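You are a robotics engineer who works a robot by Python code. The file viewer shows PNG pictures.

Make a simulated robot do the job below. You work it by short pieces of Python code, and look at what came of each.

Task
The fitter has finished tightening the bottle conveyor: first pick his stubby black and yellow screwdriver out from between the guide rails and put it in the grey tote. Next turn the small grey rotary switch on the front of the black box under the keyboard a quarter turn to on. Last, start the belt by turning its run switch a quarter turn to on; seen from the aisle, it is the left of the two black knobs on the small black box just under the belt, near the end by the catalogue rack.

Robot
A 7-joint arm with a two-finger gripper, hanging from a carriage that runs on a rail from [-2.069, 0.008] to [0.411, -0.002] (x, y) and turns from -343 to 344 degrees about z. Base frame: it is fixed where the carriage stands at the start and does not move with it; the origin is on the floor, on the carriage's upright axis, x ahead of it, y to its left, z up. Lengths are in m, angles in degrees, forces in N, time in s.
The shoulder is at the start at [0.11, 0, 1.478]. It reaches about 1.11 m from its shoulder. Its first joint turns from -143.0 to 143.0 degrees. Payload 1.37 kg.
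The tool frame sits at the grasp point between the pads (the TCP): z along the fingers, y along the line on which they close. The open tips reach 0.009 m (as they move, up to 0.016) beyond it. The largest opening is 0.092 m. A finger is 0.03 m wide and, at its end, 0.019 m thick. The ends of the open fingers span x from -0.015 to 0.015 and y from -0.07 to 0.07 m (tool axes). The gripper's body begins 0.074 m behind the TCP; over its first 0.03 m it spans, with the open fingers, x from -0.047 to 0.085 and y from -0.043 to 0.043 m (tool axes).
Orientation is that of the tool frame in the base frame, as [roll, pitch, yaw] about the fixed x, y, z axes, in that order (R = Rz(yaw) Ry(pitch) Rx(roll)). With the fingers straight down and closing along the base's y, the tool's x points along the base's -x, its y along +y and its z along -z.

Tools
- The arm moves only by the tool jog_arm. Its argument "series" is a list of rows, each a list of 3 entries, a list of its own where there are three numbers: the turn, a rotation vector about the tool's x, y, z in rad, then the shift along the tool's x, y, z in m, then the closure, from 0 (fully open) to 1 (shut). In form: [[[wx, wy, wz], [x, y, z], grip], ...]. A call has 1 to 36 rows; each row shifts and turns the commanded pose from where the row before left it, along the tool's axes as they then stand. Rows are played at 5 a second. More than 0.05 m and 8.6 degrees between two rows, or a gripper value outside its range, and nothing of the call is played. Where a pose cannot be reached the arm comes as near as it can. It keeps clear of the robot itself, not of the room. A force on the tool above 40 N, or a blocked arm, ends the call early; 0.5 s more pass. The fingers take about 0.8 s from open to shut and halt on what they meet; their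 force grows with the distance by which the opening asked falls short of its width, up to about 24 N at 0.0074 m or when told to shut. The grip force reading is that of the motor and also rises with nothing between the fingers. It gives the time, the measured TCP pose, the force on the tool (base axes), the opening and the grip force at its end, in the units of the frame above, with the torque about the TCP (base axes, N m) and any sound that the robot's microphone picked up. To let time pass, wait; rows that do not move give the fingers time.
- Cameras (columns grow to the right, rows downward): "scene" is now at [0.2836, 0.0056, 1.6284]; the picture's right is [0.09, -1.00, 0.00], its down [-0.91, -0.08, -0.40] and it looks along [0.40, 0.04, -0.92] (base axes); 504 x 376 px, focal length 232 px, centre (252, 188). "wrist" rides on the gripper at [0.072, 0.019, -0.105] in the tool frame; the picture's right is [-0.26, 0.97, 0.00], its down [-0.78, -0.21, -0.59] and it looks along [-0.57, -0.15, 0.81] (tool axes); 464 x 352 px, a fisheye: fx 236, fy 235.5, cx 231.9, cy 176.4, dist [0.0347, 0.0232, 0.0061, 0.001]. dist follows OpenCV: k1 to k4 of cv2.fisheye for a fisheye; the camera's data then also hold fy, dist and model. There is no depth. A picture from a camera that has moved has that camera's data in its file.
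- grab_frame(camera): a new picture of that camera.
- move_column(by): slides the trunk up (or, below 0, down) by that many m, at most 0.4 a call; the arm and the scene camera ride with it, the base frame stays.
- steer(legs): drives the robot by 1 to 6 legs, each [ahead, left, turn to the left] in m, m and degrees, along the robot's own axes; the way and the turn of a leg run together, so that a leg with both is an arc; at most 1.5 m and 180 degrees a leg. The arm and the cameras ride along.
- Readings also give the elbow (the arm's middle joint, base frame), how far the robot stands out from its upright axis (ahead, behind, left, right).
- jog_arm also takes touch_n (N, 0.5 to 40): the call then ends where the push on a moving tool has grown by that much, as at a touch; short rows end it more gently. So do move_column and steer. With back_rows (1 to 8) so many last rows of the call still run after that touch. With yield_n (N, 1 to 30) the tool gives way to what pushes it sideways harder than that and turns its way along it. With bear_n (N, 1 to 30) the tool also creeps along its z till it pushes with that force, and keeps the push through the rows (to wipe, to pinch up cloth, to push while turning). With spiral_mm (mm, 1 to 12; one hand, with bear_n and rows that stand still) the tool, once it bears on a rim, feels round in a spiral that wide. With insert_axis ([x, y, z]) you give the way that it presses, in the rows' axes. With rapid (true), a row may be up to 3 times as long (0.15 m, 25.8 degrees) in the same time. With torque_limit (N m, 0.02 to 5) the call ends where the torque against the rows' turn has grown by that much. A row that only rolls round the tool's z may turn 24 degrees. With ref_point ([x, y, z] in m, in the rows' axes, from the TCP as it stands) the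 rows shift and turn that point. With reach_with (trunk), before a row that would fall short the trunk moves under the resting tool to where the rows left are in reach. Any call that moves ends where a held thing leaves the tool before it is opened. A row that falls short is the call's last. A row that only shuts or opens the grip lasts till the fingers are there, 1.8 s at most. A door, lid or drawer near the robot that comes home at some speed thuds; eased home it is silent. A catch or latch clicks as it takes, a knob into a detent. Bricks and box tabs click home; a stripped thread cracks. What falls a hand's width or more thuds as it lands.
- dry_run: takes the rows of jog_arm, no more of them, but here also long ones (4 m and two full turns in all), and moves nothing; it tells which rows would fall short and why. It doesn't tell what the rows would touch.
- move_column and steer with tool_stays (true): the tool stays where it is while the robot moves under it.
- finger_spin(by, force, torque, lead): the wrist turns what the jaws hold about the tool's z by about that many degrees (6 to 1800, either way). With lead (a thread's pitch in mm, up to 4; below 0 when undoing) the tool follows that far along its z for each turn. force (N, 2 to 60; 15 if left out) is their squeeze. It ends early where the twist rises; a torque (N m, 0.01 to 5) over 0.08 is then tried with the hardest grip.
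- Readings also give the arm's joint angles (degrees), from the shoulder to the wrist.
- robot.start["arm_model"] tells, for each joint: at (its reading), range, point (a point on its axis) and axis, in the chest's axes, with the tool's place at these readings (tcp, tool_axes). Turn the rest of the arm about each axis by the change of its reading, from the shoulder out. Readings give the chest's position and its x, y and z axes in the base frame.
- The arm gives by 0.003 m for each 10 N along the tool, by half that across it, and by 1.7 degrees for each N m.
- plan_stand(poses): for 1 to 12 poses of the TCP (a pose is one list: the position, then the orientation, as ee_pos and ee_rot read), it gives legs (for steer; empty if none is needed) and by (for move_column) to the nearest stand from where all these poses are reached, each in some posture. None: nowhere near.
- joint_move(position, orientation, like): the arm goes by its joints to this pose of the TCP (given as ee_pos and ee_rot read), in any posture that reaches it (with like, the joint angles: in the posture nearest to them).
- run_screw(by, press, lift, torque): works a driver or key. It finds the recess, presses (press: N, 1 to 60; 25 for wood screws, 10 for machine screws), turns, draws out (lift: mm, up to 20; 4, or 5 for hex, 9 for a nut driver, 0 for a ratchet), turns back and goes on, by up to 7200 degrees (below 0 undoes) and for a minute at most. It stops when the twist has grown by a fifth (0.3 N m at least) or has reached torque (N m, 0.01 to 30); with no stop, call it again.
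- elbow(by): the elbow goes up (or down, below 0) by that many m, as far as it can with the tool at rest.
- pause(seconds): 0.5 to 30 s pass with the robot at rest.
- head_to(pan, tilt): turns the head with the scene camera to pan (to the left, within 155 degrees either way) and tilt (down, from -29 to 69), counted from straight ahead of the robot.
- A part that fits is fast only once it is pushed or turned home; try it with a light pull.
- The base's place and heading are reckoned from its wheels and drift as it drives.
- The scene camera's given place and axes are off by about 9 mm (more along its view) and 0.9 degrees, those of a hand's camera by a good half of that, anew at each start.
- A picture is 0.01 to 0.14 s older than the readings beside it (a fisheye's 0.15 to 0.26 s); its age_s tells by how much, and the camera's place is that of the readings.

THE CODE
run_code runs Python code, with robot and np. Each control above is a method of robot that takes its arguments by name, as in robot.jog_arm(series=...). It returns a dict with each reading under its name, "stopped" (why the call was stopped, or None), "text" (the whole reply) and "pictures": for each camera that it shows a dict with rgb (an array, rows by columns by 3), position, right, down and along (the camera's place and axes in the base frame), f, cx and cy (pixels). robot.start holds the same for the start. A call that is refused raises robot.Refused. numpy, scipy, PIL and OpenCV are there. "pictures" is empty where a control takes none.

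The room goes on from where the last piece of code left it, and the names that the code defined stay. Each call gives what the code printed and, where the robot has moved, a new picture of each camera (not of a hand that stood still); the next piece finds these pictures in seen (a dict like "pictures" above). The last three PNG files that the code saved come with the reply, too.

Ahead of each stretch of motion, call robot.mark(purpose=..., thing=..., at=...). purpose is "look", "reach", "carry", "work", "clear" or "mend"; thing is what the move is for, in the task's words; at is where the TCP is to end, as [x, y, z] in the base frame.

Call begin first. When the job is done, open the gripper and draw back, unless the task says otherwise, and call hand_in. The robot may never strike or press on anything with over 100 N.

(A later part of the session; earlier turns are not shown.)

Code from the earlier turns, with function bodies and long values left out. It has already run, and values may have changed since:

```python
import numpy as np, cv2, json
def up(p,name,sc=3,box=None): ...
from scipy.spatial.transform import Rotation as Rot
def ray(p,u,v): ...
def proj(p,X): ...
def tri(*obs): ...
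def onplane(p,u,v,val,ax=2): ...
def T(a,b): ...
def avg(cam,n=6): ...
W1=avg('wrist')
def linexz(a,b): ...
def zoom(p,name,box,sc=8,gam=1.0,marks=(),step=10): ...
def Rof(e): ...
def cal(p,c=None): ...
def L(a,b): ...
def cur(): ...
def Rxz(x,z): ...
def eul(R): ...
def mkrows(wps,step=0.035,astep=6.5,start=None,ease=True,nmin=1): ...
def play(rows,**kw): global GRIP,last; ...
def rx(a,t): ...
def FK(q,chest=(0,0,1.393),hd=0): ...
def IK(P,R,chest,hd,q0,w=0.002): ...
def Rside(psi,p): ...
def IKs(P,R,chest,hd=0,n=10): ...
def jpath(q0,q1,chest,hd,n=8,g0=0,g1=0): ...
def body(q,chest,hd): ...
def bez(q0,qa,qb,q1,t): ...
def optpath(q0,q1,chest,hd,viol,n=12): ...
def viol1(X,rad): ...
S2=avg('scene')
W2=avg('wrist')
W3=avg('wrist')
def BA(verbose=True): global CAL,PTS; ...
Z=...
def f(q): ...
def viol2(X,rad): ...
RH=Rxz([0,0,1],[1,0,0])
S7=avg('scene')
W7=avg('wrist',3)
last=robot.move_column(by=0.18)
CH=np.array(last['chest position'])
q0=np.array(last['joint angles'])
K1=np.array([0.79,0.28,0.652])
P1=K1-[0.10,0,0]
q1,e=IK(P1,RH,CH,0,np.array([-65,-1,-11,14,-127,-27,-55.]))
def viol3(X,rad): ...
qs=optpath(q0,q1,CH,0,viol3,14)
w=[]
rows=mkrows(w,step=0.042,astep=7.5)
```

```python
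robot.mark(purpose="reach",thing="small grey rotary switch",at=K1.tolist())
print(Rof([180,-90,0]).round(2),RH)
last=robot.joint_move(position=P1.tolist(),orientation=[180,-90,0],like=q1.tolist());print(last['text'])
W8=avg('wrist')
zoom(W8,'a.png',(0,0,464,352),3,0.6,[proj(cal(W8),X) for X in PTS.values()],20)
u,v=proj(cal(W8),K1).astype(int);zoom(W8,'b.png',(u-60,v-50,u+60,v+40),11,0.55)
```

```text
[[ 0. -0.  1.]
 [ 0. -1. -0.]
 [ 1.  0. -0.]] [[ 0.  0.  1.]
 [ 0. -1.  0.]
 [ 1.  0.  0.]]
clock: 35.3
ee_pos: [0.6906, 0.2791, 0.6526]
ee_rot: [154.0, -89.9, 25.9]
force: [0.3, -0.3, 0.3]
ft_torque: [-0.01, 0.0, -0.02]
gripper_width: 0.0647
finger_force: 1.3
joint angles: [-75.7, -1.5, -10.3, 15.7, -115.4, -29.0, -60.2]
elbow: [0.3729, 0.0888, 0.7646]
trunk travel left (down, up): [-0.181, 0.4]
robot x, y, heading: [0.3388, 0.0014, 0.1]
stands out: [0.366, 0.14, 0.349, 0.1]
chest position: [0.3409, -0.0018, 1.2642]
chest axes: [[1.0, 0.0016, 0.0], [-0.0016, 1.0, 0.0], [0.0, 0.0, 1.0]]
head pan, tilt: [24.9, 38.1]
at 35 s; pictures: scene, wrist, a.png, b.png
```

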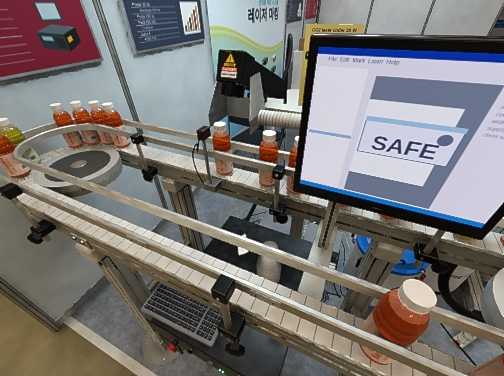

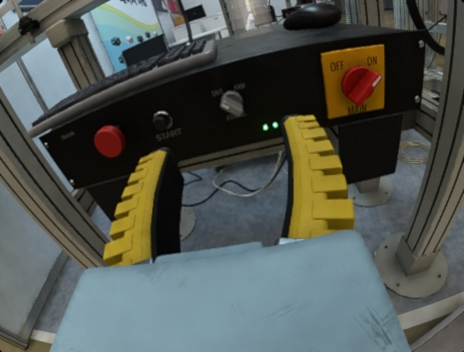

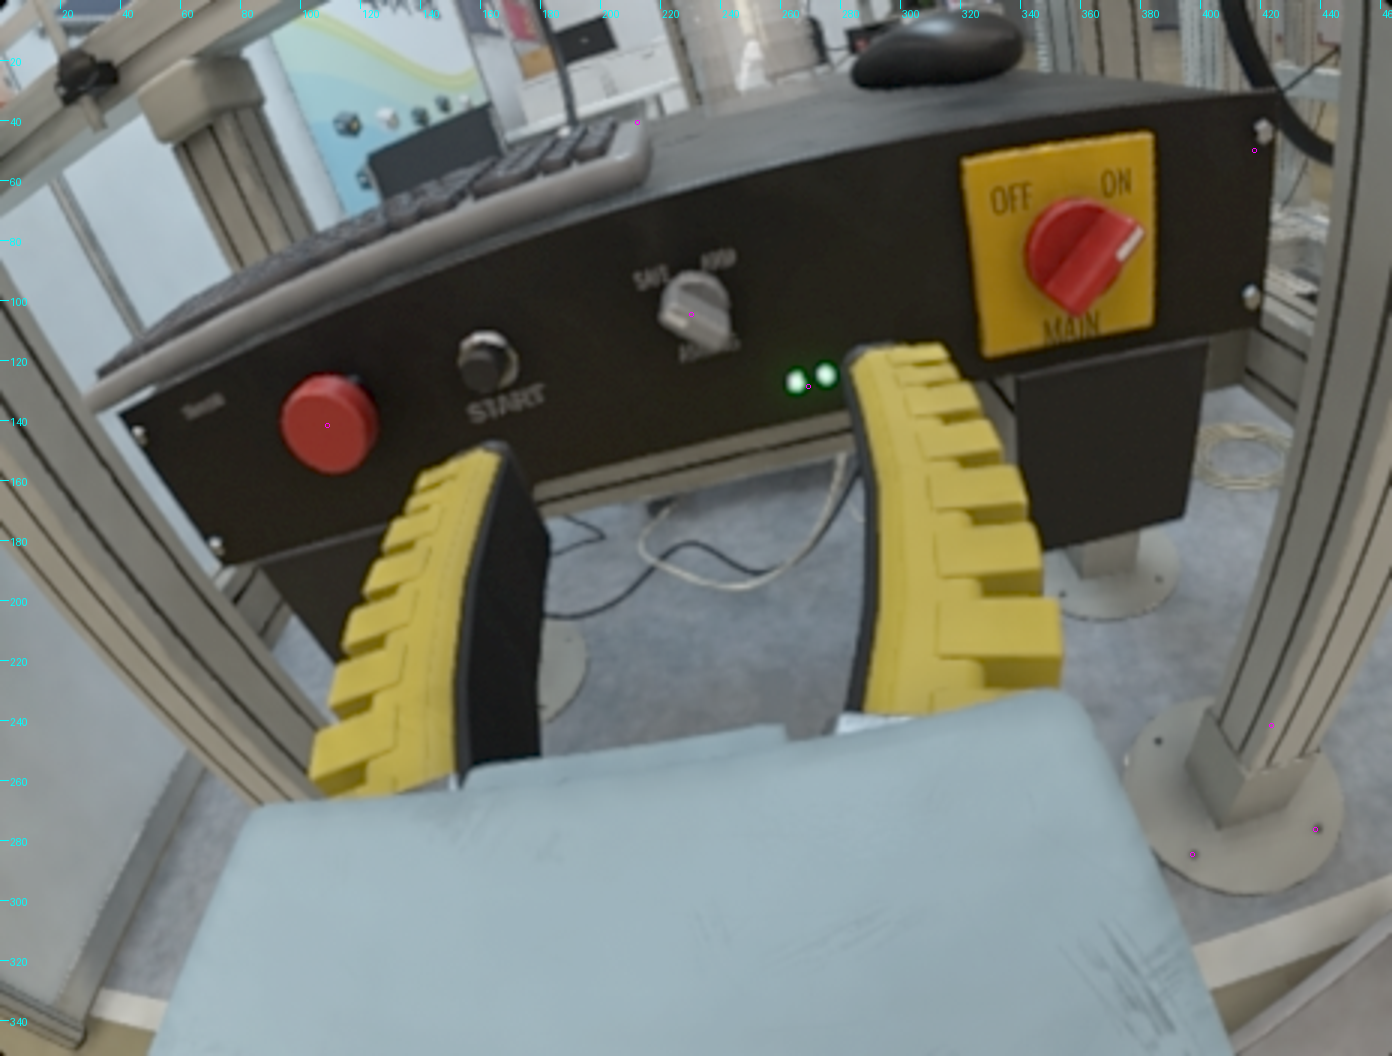

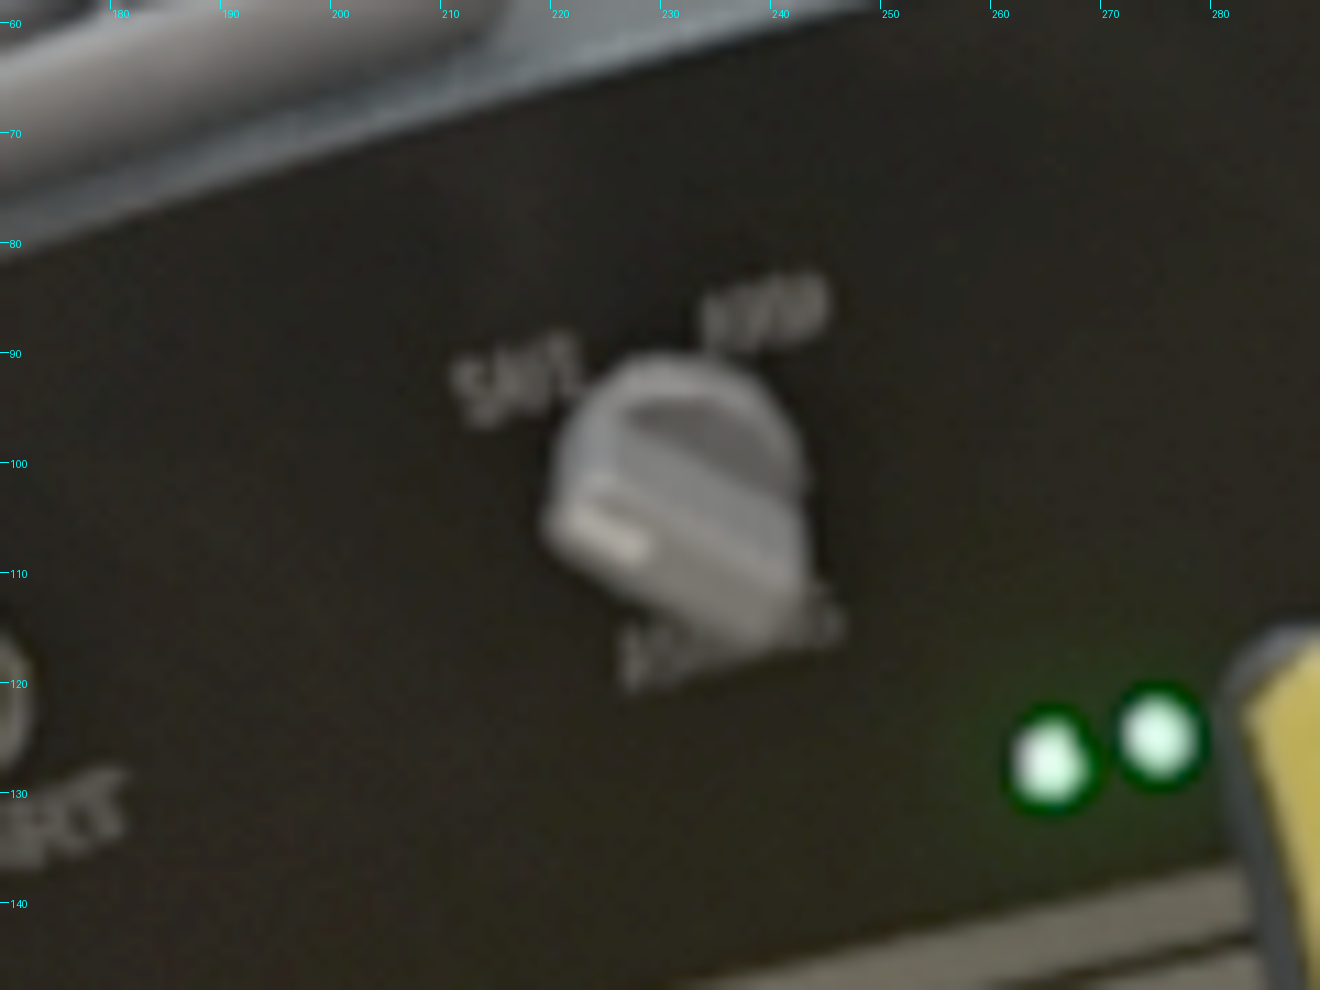

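```python
c8=cal(W8)
print('led',tri((c8,270.4,126),(cal(S7),214.8,350.8)),'tip',tri((c8,231,110.3),(cal(S7),198.3,350)))
for x in(0.786,0.79):print(onplane(c8,231,110.3,x,0),onplane(c8,221.5,105,x,0),onplane(c8,240.5,115.5,x,0))
print('labels',onplane(c8,217,92.5,.813,0),onplane(c8,239.5,86.5,.813,0))
def RK(roll): return RH@rx([0,0,1],roll)
rows=mkrows([([0.748,0.280,0.655],RK(-45),0.67)],step=0.015,astep=7.5)
print(robot.dry_run(series=rows)['text'])
robot.mark(purpose="reach",thing="small grey rotary switch",at=[0.788,0.280,0.655])
play(rows)
W9=avg('wrist')
u,v=proj(cal(W9),K1).astype(int);zoom(W9,'b.png',(u-75,v-65,u+75,v+45),9,0.55)
```

```text
led (array([0.81  , 0.2461, 0.6152]), [0.0001, 0.0001]) tip (array([0.7864, 0.2781, 0.6511]), [0.0017, 0.0017])
[0.786  0.2798 0.6518] [0.786  0.2867 0.6592] [0.786  0.2726 0.6444]
[0.79   0.2801 0.6504] [0.79   0.2872 0.6579] [0.79   0.2729 0.6429]
labels [0.813  0.2908 0.6648] [0.813  0.2673 0.6648]
every row is in reach
clock: 37.3
ee_pos: [0.7474, 0.2804, 0.6548]
ee_rot: [89.6, -45.1, 90.3]
force: [0.4, 0.4, -0.5]
ft_torque: [-0.02, 0.0, -0.02]
gripper_width: 0.032
finger_force: 2.8
joint angles: [-67.3, -1.3, -8.6, 15.7, -117.0, -26.1, -104.6]
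elbow: [0.4035, 0.0989, 0.7581]
joints allow a turn about the tool's z of: [280.0, -70.0]
trunk travel left (down, up): [-0.181, 0.4]
robot x, y, heading: [0.3388, 0.0014, 0.1]
stands out: [0.425, 0.14, 0.349, 0.101]
chest position: [0.341, -0.0017, 1.2642]
chest axes: [[1.0, 0.0016, 0.0001], [-0.0016, 1.0, 0.0001], [-0.0001, -0.0001, 1.0]]
head pan, tilt: [24.9, 38.1]
at 37 s; pictures: scene, wrist, b.png
```

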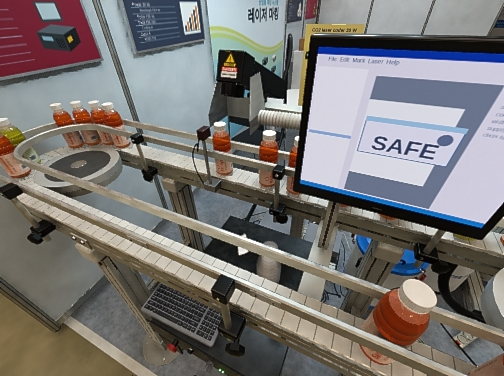

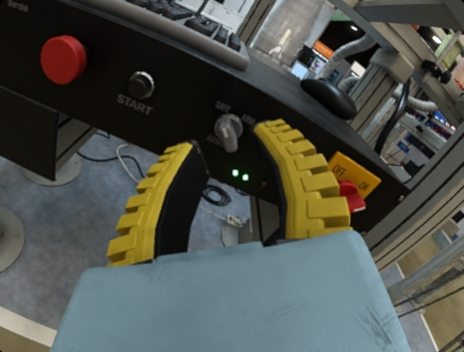

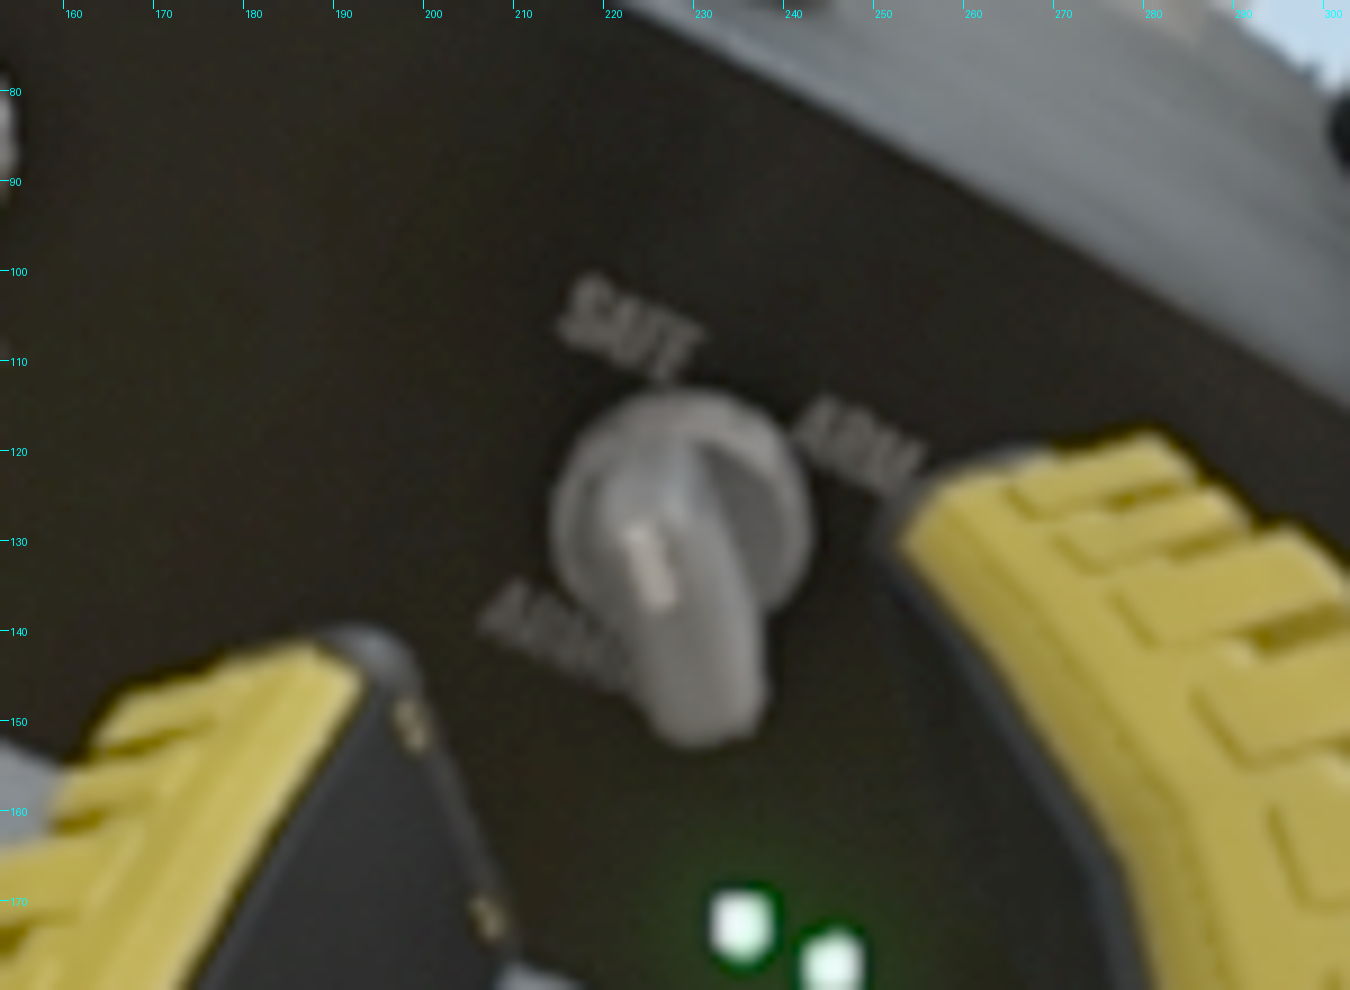

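```python
c9=cal(W9)
print('mark',tri((c8,225.3,106.3),(c9,225.2,133)))
print('face',tri((c8,231,110.3),(c9,227.8,140.3)))
print('SAFE',tri((c8,217,92.5),(c9,223,106.2)),'ARM',tri((c8,239.5,86.5),(c9,248,119.7)))
print('led',tri((c8,265.5,127.2),(c9,235.5,173)),tri((c8,275.3,125),(c9,245.5,177.3)))
print('base',tri((c8,231.8,100.7),(c9,228.7,127.5)))
p,R=cur()
def toolcam(c,p,R):
    t=dict(c);t['position']=R.T@(c['position']-p)
    for k in('right','down','along'):t[k]=R.T@c[k]
    return t
t9=toolcam(c9,p,R)
print('tips',onplane(t9,197.5,143,0.015,0),onplane(t9,250,127,0.015,0))
```

```text
mark (array([0.7852, 0.284 , 0.656 ]), [0.0012, 0.0012])
face (array([0.7847, 0.2798, 0.6515]), [0.0007, 0.0007])
SAFE (array([0.8137, 0.2911, 0.6636]), [0.001, 0.001]) ARM (array([0.8146, 0.2676, 0.6632]), [0.0011, 0.0011])
led (array([0.8095, 0.2518, 0.6146]), [0.0008, 0.0008]) (array([0.8107, 0.2408, 0.6141]), [0.0006, 0.0006])
base (array([0.8092, 0.2789, 0.6519]), [0.0015, 0.0015])
tips [ 0.015  -0.0151  0.0065] [0.015  0.0161 0.0101]
at 37 s; pictures: none, as the robot has not moved
```

```python
K1=np.array([0.7905,0.2795,0.6517])
robot.mark(purpose="reach",thing="small grey rotary switch",at=K1.tolist())
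play(mkrows([(K1,RK(-45),0.72)],step=0.008,ease=False),touch_n=5)
if not last['stopped']:
    play([[Z,Z,0.85],[Z,Z,1.0],[Z,Z,1.0]])
W10=avg('wrist',3)
zoom(W10,'b.png',(155,100,305,220),8,0.55)
```

```text
clock: 39.5
ee_pos: [0.7904, 0.2777, 0.6502]
ee_rot: [90.2, -44.8, 89.9]
force: [-1.1, 0.1, -0.2]
ft_torque: [0.01, 0.0, 0.01]
gripper_width: 0.0267
finger_force: 2.4
joint angles: [-64.1, -0.6, -6.4, 15.4, -114.1, -24.6, -104.4]
elbow: [0.4346, 0.1073, 0.7563]
joints allow a turn about the tool's z of: [280.0, -70.0]
trunk travel left (down, up): [-0.181, 0.4]
robot x, y, heading: [0.3388, 0.0014, 0.1]
stands out: [0.468, 0.14, 0.349, 0.103]
chest position: [0.3409, -0.0018, 1.2642]
chest axes: [[1.0, 0.0016, -0.0001], [-0.0016, 1.0, 0.0], [0.0001, 0.0, 1.0]]
head pan, tilt: [24.9, 38.1]
clock: 40.7
ee_pos: [0.7888, 0.279, 0.6497]
ee_rot: [90.2, -44.9, 89.7]
force: [-2.5, -0.1, 1.0]
mean force: [-1.3, -0.36, 0.81]
ft_torque: [-0.01, -0.06, 0.05]
gripper_width: 0.0025
finger_force: 24.4
joint angles: [-64.2, -0.6, -6.5, 15.4, -114.2, -24.6, -104.4]
elbow: [0.437, 0.1072, 0.7555]
joints allow a turn about the tool's z of: [280.0, -70.0]
trunk travel left (down, up): [-0.181, 0.4]
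robot x, y, heading: [0.3388, 0.0014, 0.1]
stands out: [0.465, 0.14, 0.348, 0.103]
chest position: [0.3404, -0.0019, 1.2642]
chest axes: [[1.0, 0.0016, -0.0005], [-0.0016, 1.0, -0.0001], [0.0005, 0.0001, 1.0]]
head pan, tilt: [24.9, 38.1]
at 41 s; pictures: scene, wrist, b.png
```

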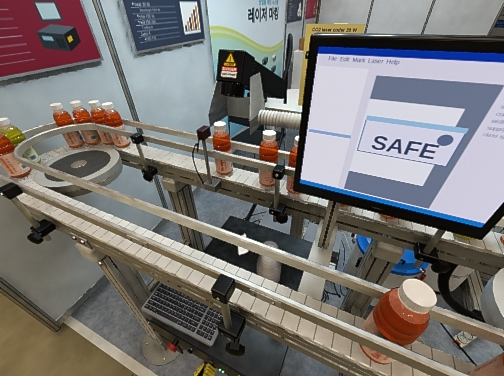

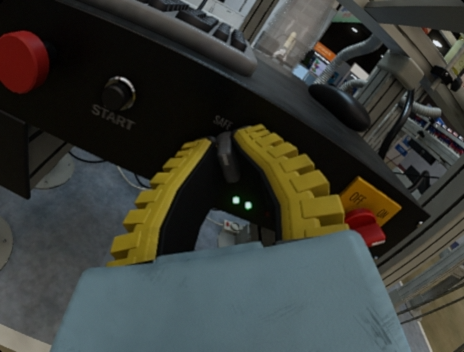

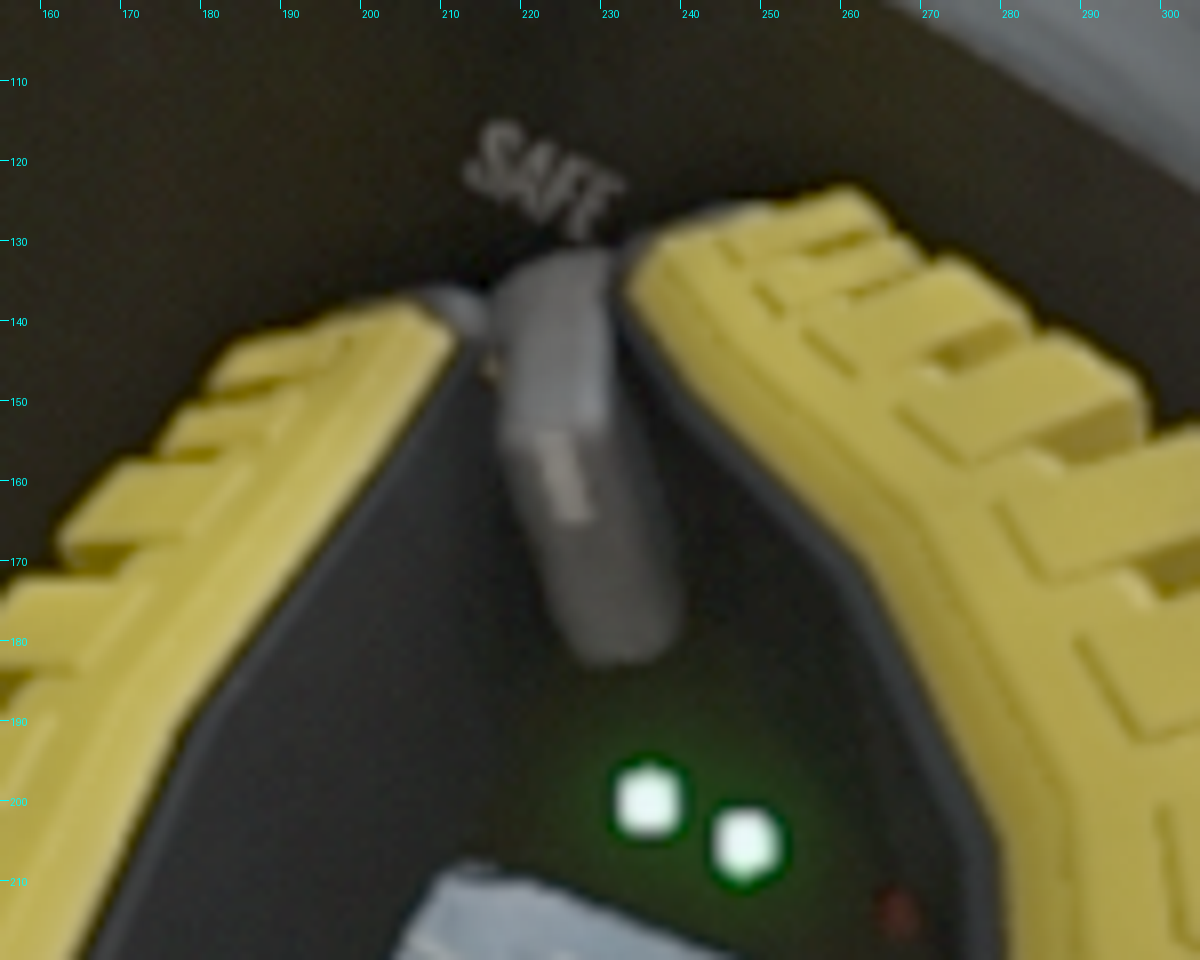

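```python
robot.mark(purpose="work",thing="small grey rotary switch",at=K1.tolist())
ang=[4]+[8]*9+[6,5,3]
play([[[0,0,np.radians(a)],Z,1.0] for a in ang],torque_limit=0.5)
W11=avg('wrist',3)
zoom(W11,'b.png',(155,100,305,220),8,0.55)
```

```text
clock: 43.6
ee_pos: [0.7895, 0.2793, 0.6509]
ee_rot: [-90.5, -45.4, -89.9]
force: [-3.3, -0.6, 0.9]
ft_torque: [-0.01, -0.06, 0.0]
gripper_width: 0.0025
finger_force: 23.9
joint angles: [-72.8, -0.6, -3.4, 15.9, -104.0, -26.0, -16.9]
elbow: [0.4447, 0.0962, 0.7524]
joints allow a turn about the tool's z of: [190.0, -160.0]
trunk travel left (down, up): [-0.181, 0.4]
robot x, y, heading: [0.3388, 0.0014, 0.1]
stands out: [0.465, 0.141, 0.347, 0.1]
chest position: [0.3404, -0.002, 1.2642]
chest axes: [[1.0, 0.0016, -0.0006], [-0.0016, 1.0, -0.0002], [0.0006, 0.0002, 1.0]]
head pan, tilt: [24.9, 38.1]
heard: click
at 44 s; pictures: scene, wrist, b.png
```

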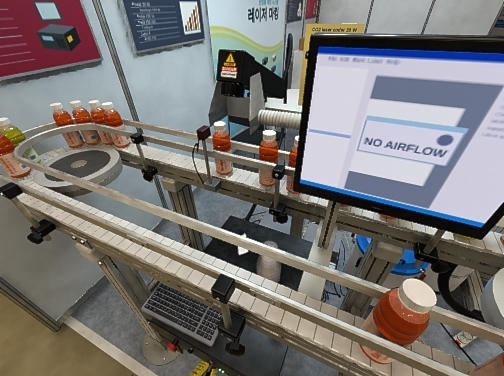

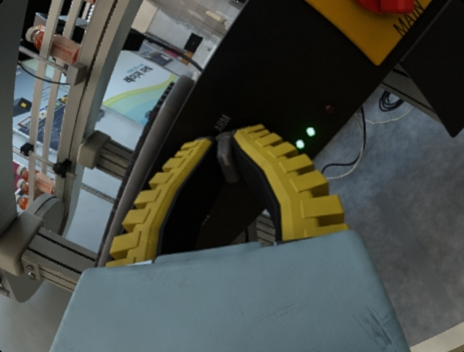

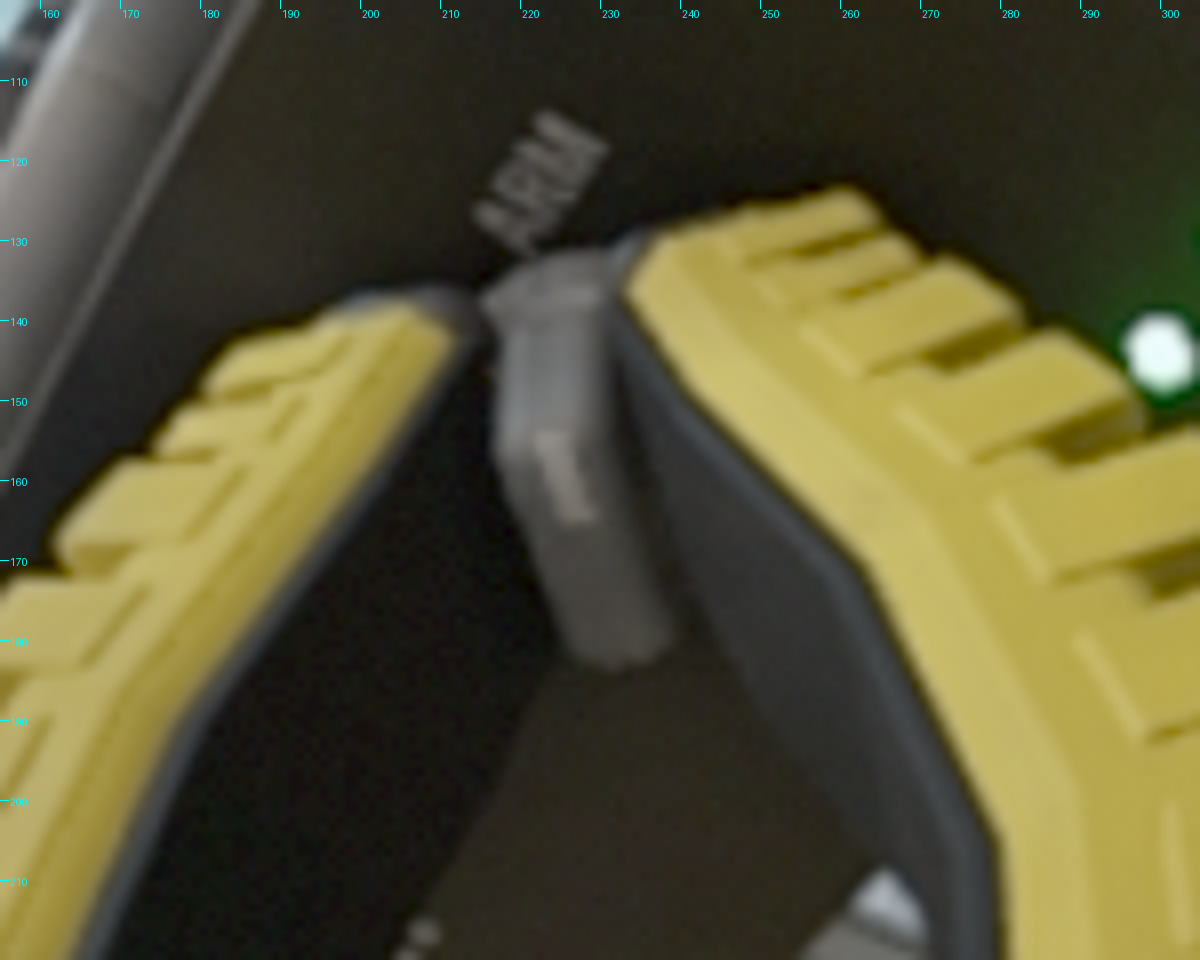

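```python
robot.mark(purpose="clear",thing="small grey rotary switch",at=[0.72,0.279,0.651])
play([[Z,Z,0.7]]+[[Z,[0,0,-d],0.67] for d in(0.008,0.018,0.026,0.018)])
W12=avg('wrist',3)
zoom(S2,'a.png',(400,260,504,376),10,0.5)
zoom(W1,'b.png',(165,90,285,170),10,0.5)
zoom(W2,'c.png',(340,0,464,160),7,0.5)
```

```text
clock: 45.4
ee_pos: [0.7216, 0.2799, 0.6517]
ee_rot: [-90.1, -45.3, -89.9]
force: [0.6, 0.1, -0.4]
ft_torque: [0.01, -0.02, -0.02]
gripper_width: 0.0291
finger_force: 3.2
joint angles: [-76.7, -1.3, -7.5, 16.1, -109.9, -28.3, -16.5]
elbow: [0.4015, 0.0876, 0.7561]
joints allow a turn about the tool's z of: [190.0, -160.0]
trunk travel left (down, up): [-0.181, 0.4]
robot x, y, heading: [0.3388, 0.0014, 0.1]
stands out: [0.398, 0.14, 0.349, 0.1]
chest position: [0.3409, -0.0018, 1.2639]
chest axes: [[1.0, 0.0016, 0.0], [-0.0016, 1.0, 0.0], [0.0, 0.0, 1.0]]
head pan, tilt: [24.9, 38.1]
at 45 s; pictures: scene, wrist, a.png, b.png, c.png
```

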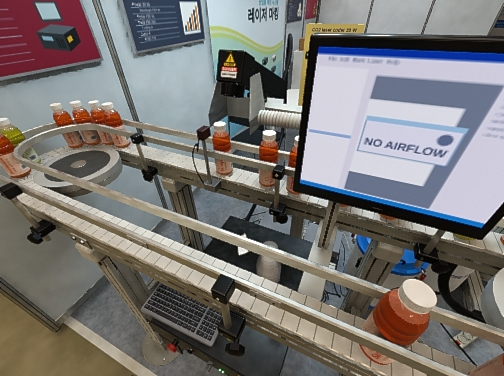

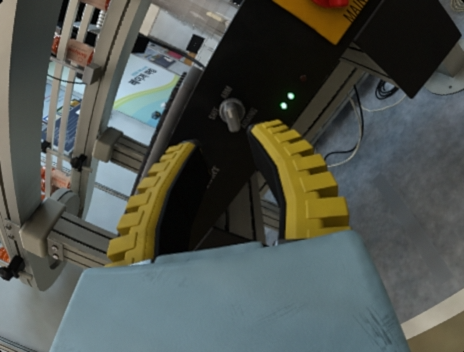

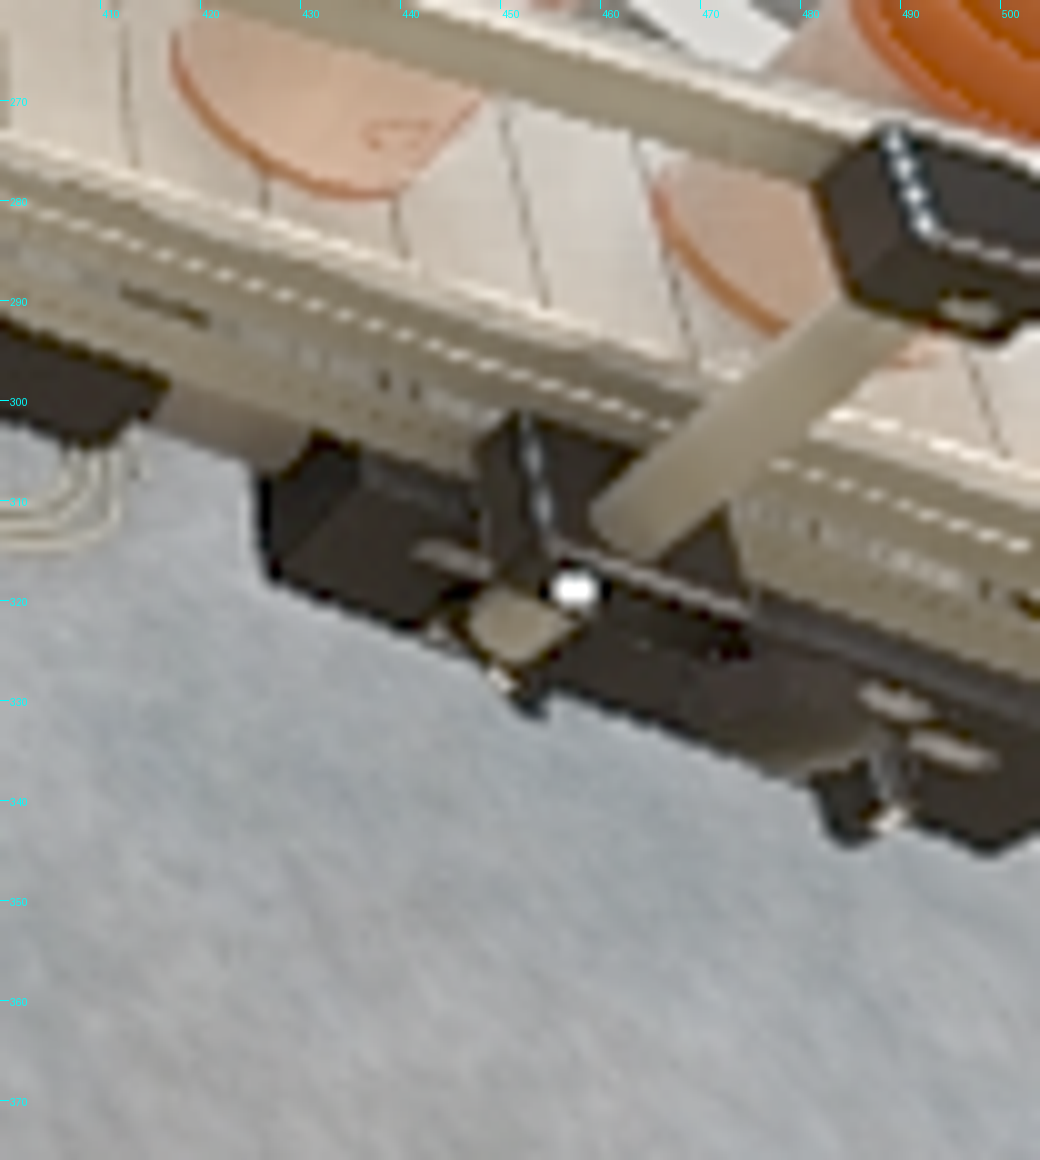

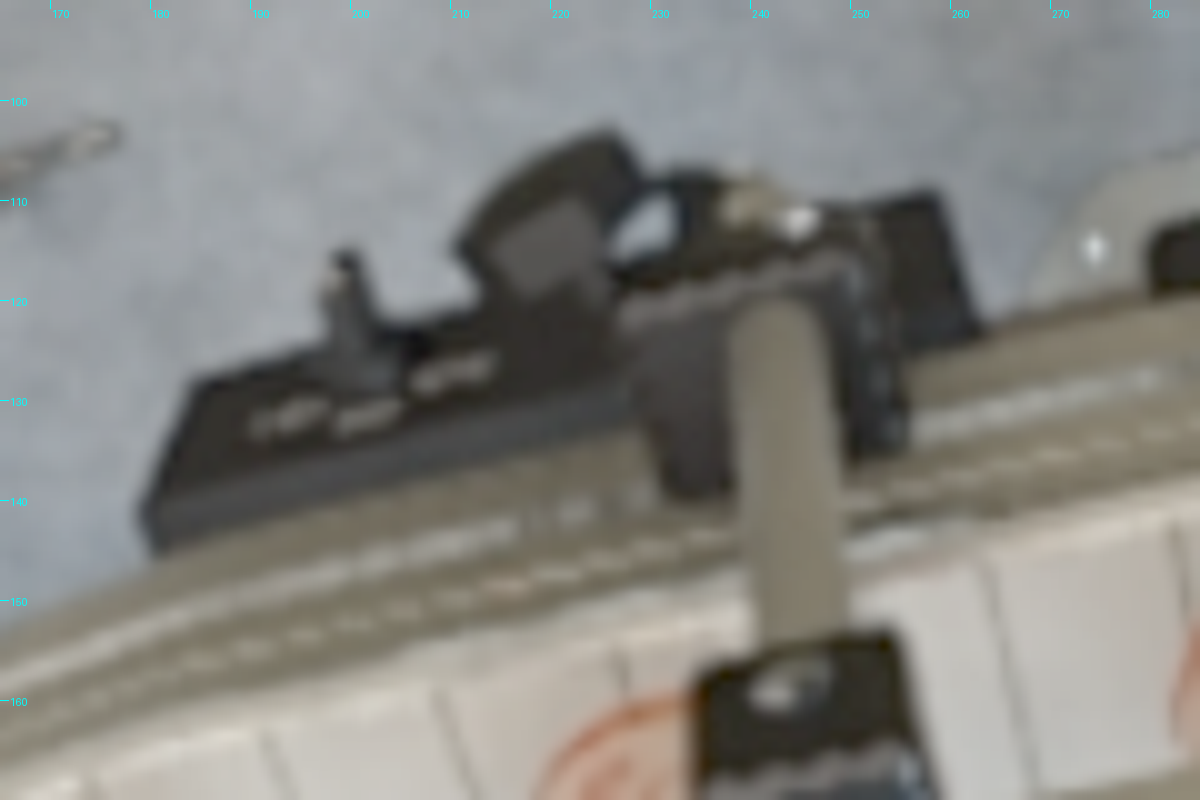

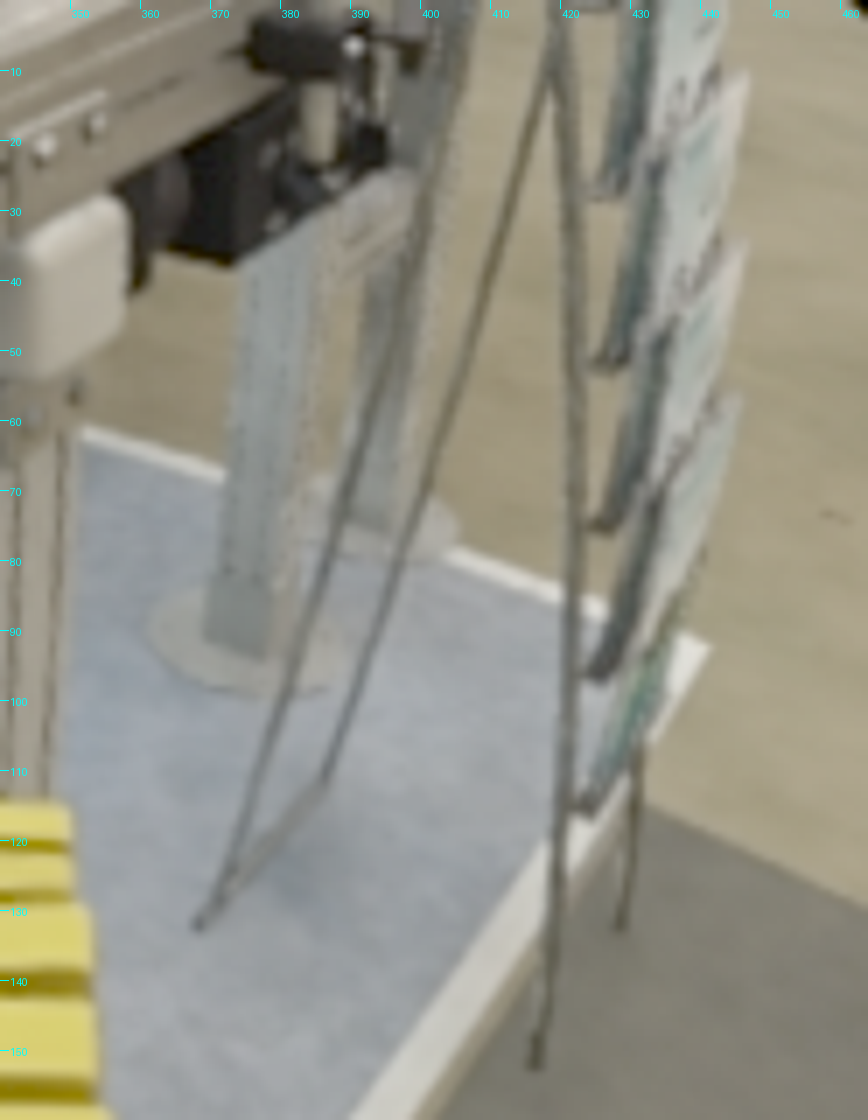

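```python
a,b,c=cal(S2),cal(W1),cal(W2)
print('right knob mark',tri((a,489,342),(b,198.3,118.5)))
print('left knob mark',tri((a,450,328),(c,387.5,25)))
print('box corner',tri((a,427,318),(b,259,109),(c,373,38)),tri((a,499,345.5),(b,184,128)))
print('post end',tri((a,451,324),(b,240,109),(c,385.5,23.5)))
print('bolt',tri((a,457.3,319),(b,244.8,111.8),(c,390.5,6.5)))
print('star',tri((b,218,106),(c,399.5,8)))
print('rack foot',tri((b,446/3,151/3),(c,416.5,152.5)),tri((b,528/3,312/3),(c,368,132.5)),'fork',tri((b,262/3,455/3),(c,419.5,5)))
CH=np.array(last['chest position']);q0=np.array(last['joint angles'])
```

```text
right knob mark (array([ 0.8167, -0.4433,  0.8966]), [0.0002, 0.0002])
left knob mark (array([ 0.8153, -0.352 ,  0.8943]), [0.0007, 0.0007])
box corner (array([ 0.8478, -0.3112,  0.8522]), [0.0015, 0.0011, 0.0009]) (array([ 0.8461, -0.4963,  0.8523]), [0.0006, 0.0006])
post end (array([ 0.8222, -0.3511,  0.8998]), [0.004, 0.0027, 0.0018])
bolt (array([ 0.8058, -0.339 ,  0.9618]), [0.0012, 0.0005, 0.0007])
star (array([ 0.7874, -0.3849,  0.9494]), [0.0025, 0.0025])
rack foot (array([ 0.6313, -0.806 ,  0.0024]), [0.0023, 0.0023]) (array([ 0.9954, -0.7752, -0.0107]), [0.0028, 0.0028]) fork (array([ 0.8164, -0.7702,  0.882 ]), [0.003, 0.003])
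at 45 s; pictures: none, as the robot has not moved
```

```python
P2=np.array([0.715,-0.357,0.882])
rows=mkrows([([0.70,0.0,0.76],RK(22),0.67),(P2,RK(0),0.67)],step=0.042);print(len(rows),robot.dry_run(series=rows)['text'])
cands=IKs(P2,RK(0),CH,n=14)
for q in cands:
    B=[body(q0+(q-q0)*t,CH,0) for t in np.linspace(0,1,15)]
    print(q,'maxx',max(max(b[0][:,0].max(),b[1][:,0].max()) for b in B).round(3),'len',sum(np.linalg.norm(B[i+1][0][-1]-B[i][0][-1]) for i in range(14)).round(2),'elbow',B[-1][0][9])
p,R=cur();q=q0.copy()
for rw in rows:
    p=p+R@rw[1];R=R@Rot.from_rotvec(rw[0]).as_matrix();q,e=IK(p,R,CH,0,q);pts,_=FK(q,CH,0);print(p,q.round(0),round(e,4),pts[9])
```

```text
19 would fall short: row 12, 13, 14, 15, 16, 17, 18, 19 (row 12: joint 2 at its end (1 is at the shoulder); short by 0.012 m and 1.0 degrees; another posture of the arm reaches the last pose; with reach_with the robot looks for a place from which the rows are in reach)
[ 83.  -0.  15.  27. 117. -25. 104.] maxx 0.919 len 1.0 elbow [ 0.3629 -0.1673  0.8378]
[ 78.  -1.  20.  26. -54.  23. -80.] maxx 1.053 len 1.03 elbow [ 0.3388 -0.1608  0.8455]
[0.7199 0.2671 0.6569] [ -74.   -2.   -9.   17. -114.  -27.  -18.] 0.0 [0.3904 0.0777 0.759 ]
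[0.7167 0.2414 0.6673] [ -74.   -4.   -9.   19. -115.  -27.  -22.] 0.0 [0.381  0.051  0.7622]
[0.7125 0.2047 0.682 ] [ -75.   -6.  -10.   21. -116.  -26.  -27.] 0.0 [0.369  0.0142 0.7693]
[0.7087 0.1678 0.6965] [ -75.   -8.  -11.   23. -117.  -25.  -31.] 0.0 [ 0.3583 -0.0212  0.7789]
[0.7055 0.131  0.7109] [ -76.  -11.  -11.   25. -118.  -24.  -34.] 0.0 [ 0.3484 -0.0554  0.7911]
[0.7029 0.094  0.725 ] [ -77.  -13.  -12.   27. -119.  -24.  -37.] 0.0 [ 0.3392 -0.0882  0.8055]
[0.7011 0.057  0.739 ] [ -77.  -15.  -13.   28. -120.  -23.  -38.] 0.0 [ 0.3296 -0.1189  0.8221]
[0.7001 0.0198 0.7527] [ -75.  -17.  -14.   29. -122.  -21.  -39.] 0.0 [ 0.3173 -0.1453  0.8401]
[ 0.7    -0.0173  0.7663] [ -61.  -19.  -10.   31. -121.  -18.  -37.] 0.0 [ 0.2927 -0.1587  0.8544]
[ 0.7002 -0.0546  0.7797] [ -12.  -20.   18.   31. -106.  -15.  -27.] 0.0 [ 0.2685 -0.1537  0.8774]
[ 0.7006 -0.0919  0.793 ] [-53. -23.  11.  32. -93. -24. -40.] 0.0 [ 0.3391 -0.2593  0.9031]
[ 0.7013 -0.1293  0.8061] [-101.  -24.  -32.   31. -139.  -22.  -26.] 0.0102 [ 0.3208 -0.241   0.9405]
[ 0.7023 -0.1668  0.8191] [-115.  -24.  -36.   29. -137.  -27.  -23.] 0.0347 [ 0.3548 -0.2615  0.9499]
[ 0.7038 -0.2043  0.8319] [-124.  -24.  -36.   27. -131.  -32.  -20.] 0.0556 [ 0.3891 -0.2866  0.9546]
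[ 0.7057 -0.2419  0.8445] [-131.  -24.  -36.   24. -125.  -36.  -13.] 0.0721 [ 0.418  -0.3072  0.9616]
[ 0.7081 -0.2796  0.857 ] [-136.  -24.  -36.   22. -119.  -38.   -6.] 0.0835 [ 0.4403 -0.3246  0.9706]
[ 0.7111 -0.3173  0.8693] [-139.  -24.  -36.   20. -113.  -39.    1.] 0.0913 [ 0.4546 -0.3358  0.9782]
[ 0.7136 -0.3438  0.8778] [-141.  -24.  -36.   18. -109.  -39.    6.] 0.0964 [ 0.4654 -0.3436  0.9846]
[ 0.715 -0.357  0.882] [-141.  -24.  -36.   17. -107.  -39.    8.] 0.0983 [ 0.4651 -0.3475  0.9879]
at 45 s; pictures: scene, wrist
```

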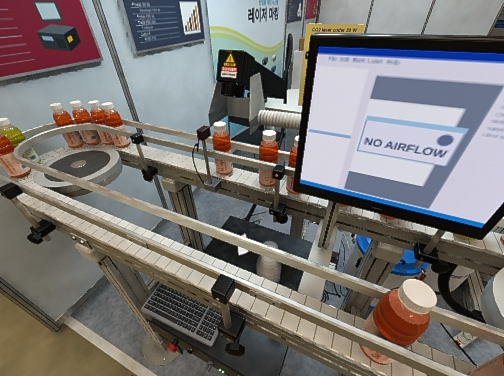

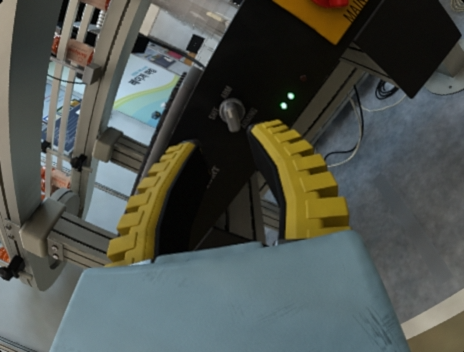

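```python
p0,R0_=cur()
for back in(0,0.1,0.2,0.3,0.35):
    T2=P2+[back,0,0]
    for dip in(0,25,45):
        Rm=rx([0,1,0],dip)@RK(22)
        rows=mkrows([((p0+T2)/2+[0.3*back*0.5,0,-0.002*dip],Rm,0.67),(T2,RK(0),0.67)],step=0.04)
        print(back,dip,len(rows),robot.dry_run(series=rows)['text'][:200])
    q,e=IK(T2,RK(0),CH,0,np.array([45,3,12,23,-76,15,-75.]))
    B=[body(q0+(q-q0)*t,CH-[back,0,0],0) for t in np.linspace(0,1,15)]
    print('   joint',q.round(0),'maxx',max(max(b[0][:,0].max(),b[1][:,0].max()) for b in B).round(3))
```

```text
0 0 19 would fall short: row 13, 14, 15, 16, 17, 18 (row 13: joint 3, 5 at its end (1 is at the shoulder); short by 0.011 m and 1.0 degrees; another posture of the arm reaches the last pose; with reach_with 
0 25 20 every row is in reach
0 45 20 every row is in reach
   joint [ 78.  -1.  19.  26. -54.  23. -80.] maxx 1.056
0.1 0 20 would fall short: row 17, 18, 19 (row 17: joint 3, 5 at its end (1 is at the shoulder); short by 0.02 m and 1.0 degrees; another posture of the arm reaches the last pose; with reach_with the robot loo
0.1 25 20 every row is in reach
0.1 45 20 would fall short: row 14, 15, 16, 17, 18, 19, 20 (row 14: joint 3, 7 at its end (1 is at the shoulder); short by 0.011 m and 1.0 degrees; another posture of the arm reaches the last pose; with reach_w
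   joint [ 63.   0.  17.  26. -64.  19. -76.] maxx 0.969
0.2 0 20 would fall short: row 19 (row 19: joint 3, 5 at its end (1 is at the shoulder); short by 0.018 m and 1.0 degrees; another posture of the arm reaches the last pose; with reach_with the robot looks for 
0.2 25 20 every row is in reach
0.2 45 21 would fall short: row 17, 18, 19 (row 17: joint 3 at its end (1 is at the shoulder); short by 0.036 m and 4.0 degrees; another posture of the arm reaches the last pose; with reach_with the robot looks
   joint [ 48.   2.  15.  24. -71.  15. -74.] maxx 0.894
0.3 0 21 would fall short: row 21 (row 21: joint 3, 5 at its end (1 is at the shoulder); short by 0.008 m and 1.0 degrees; another posture of the arm reaches the last pose; with reach_with the robot looks for 
0.3 25 21 every row is in reach
0.3 45 22 every row is in reach
   joint [ 35.   5.  14.  20. -74.  13. -76.] maxx 0.837
0.35 0 22 would fall short: row 22 (row 22: joint 3, 5 at its end (1 is at the shoulder); short by 0.015 m and 1.0 degrees; another posture of the arm reaches the last pose; with reach_with the robot looks for 
0.35 25 22 every row is in reach
0.35 45 22 every row is in reach
   joint [ 31.   8.  13.  18. -75.  13. -80.] maxx 0.815
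at 45 s; pictures: scene, wrist
```

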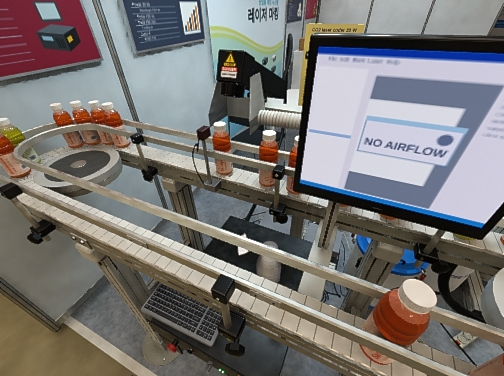

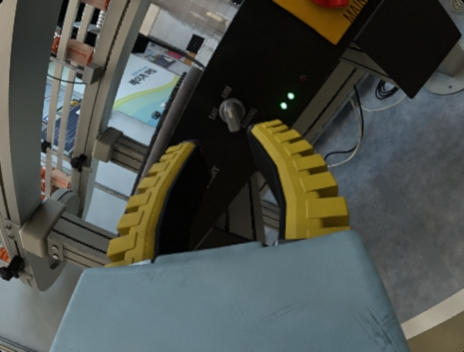

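```python
print('other post end',tri((cal(W2),278.7,92.3),(cal(W3),357,123)))
P2=np.array([0.71,-0.357,0.872])
for xm in(0.66,0.68,0.70):
  for dip in(20,30,40):
    Rm=rx([0,1,0],dip)@RK(22)
    w=[([xm,-0.04,0.762-0.002*dip],Rm,0.67),(P2,RK(0),0.67)]
    rows=mkrows(w,step=0.036)
    ext=mkrows([(P2+[0.11,0,0.01],RK(-45),0.67),(P2+[0.11,0,0.01],RK(50),0.67)],start=(P2,RK(0)),astep=20,ease=False)
    print(xm,dip,len(rows),robot.dry_run(series=rows+ext)['text'][:200])
```

```text
other post end (array([0.8238, 0.2001, 0.9068]), [0.001, 0.001])
0.66 20 22 would fall short: row 13, 14, 15, 16, 17, 18, 19, 20, 21, 22, 23, 24, 25, 26, 27, 28, 29, 30 (row 13: joint 2 at its end (1 is at the shoulder); short by 0.016 m and 1.0 degrees; another posture of th
0.66 30 22 would fall short: row 13, 14, 15, 16, 17, 18, 19, 20, 21, 22, 23, 24, 25, 26, 27, 28, 29, 30 (row 13: joint 2, 3 at its end (1 is at the shoulder); short by 0.023 m and 2.0 degrees; another posture of
0.66 40 22 would fall short: row 10, 13, 14, 15, 16, 17, 18, 19, 20, 21, 22, 23, 24, 25, 26, 27, 28, 29, 30 (row 10: joint 3 at its end (1 is at the shoulder); short by 0.028 m and 4.0 degrees; another posture o
0.68 20 21 would fall short: row 13, 14, 15, 16, 17, 18, 19, 20, 21, 22, 23, 24, 25, 26, 27, 28, 29 (row 13: joint 2 at its end (1 is at the shoulder); short by 0.031 m and 3.0 degrees; another posture of the ar
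0.68 30 22 would fall short: row 13, 14, 15, 16, 17, 18, 19, 20, 21, 22, 23, 24, 25, 26, 27, 28, 29, 30 (row 13: joint 2 at its end (1 is at the shoulder); short by 0.019 m and 2.0 degrees; another posture of th
0.68 40 22 every row is in reach
0.7 20 21 would fall short: row 13, 14, 15, 16, 17, 18, 19, 20, 21, 22, 23, 24, 25, 26, 27, 28, 29 (row 13: joint 2 at its end (1 is at the shoulder); short by 0.029 m and 3.0 degrees; another posture of the ar
0.7 30 22 every row is in reach
0.7 40 22 every row is in reach
at 45 s; pictures: scene, wrist
```

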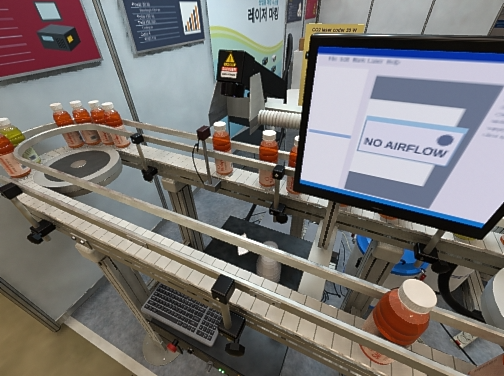

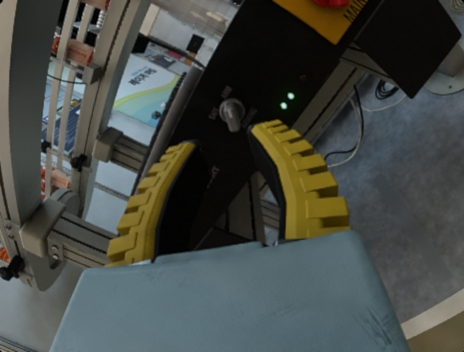

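```python
for back in(0.2,0.25,0.3):
  T2=P2+[back,0,0]
  for dip in(15,25,35):
    Rm=rx([0,1,0],dip)@RK(22)
    rows=mkrows([((p0+T2)/2+[0.03,0,-0.002*dip],Rm,0.67),(T2,RK(0),0.67)],step=0.04)
    ext=mkrows([(T2+[0.11,0,0.01],RK(-45),0.67),(T2+[0.11,0,0.01],RK(50),0.67)],start=(T2,RK(0)),astep=20,ease=False)
    print(back,dip,len(rows),robot.dry_run(series=rows+ext)['text'][:200])
```

```text
0.2 15 20 every row is in reach
0.2 25 20 every row is in reach
0.2 35 20 every row is in reach
0.25 15 20 every row is in reach
0.25 25 21 every row is in reach
0.25 35 21 every row is in reach
0.3 15 21 every row is in reach
0.3 25 21 every row is in reach
0.3 35 21 every row is in reach
at 45 s; pictures: scene, wrist
```

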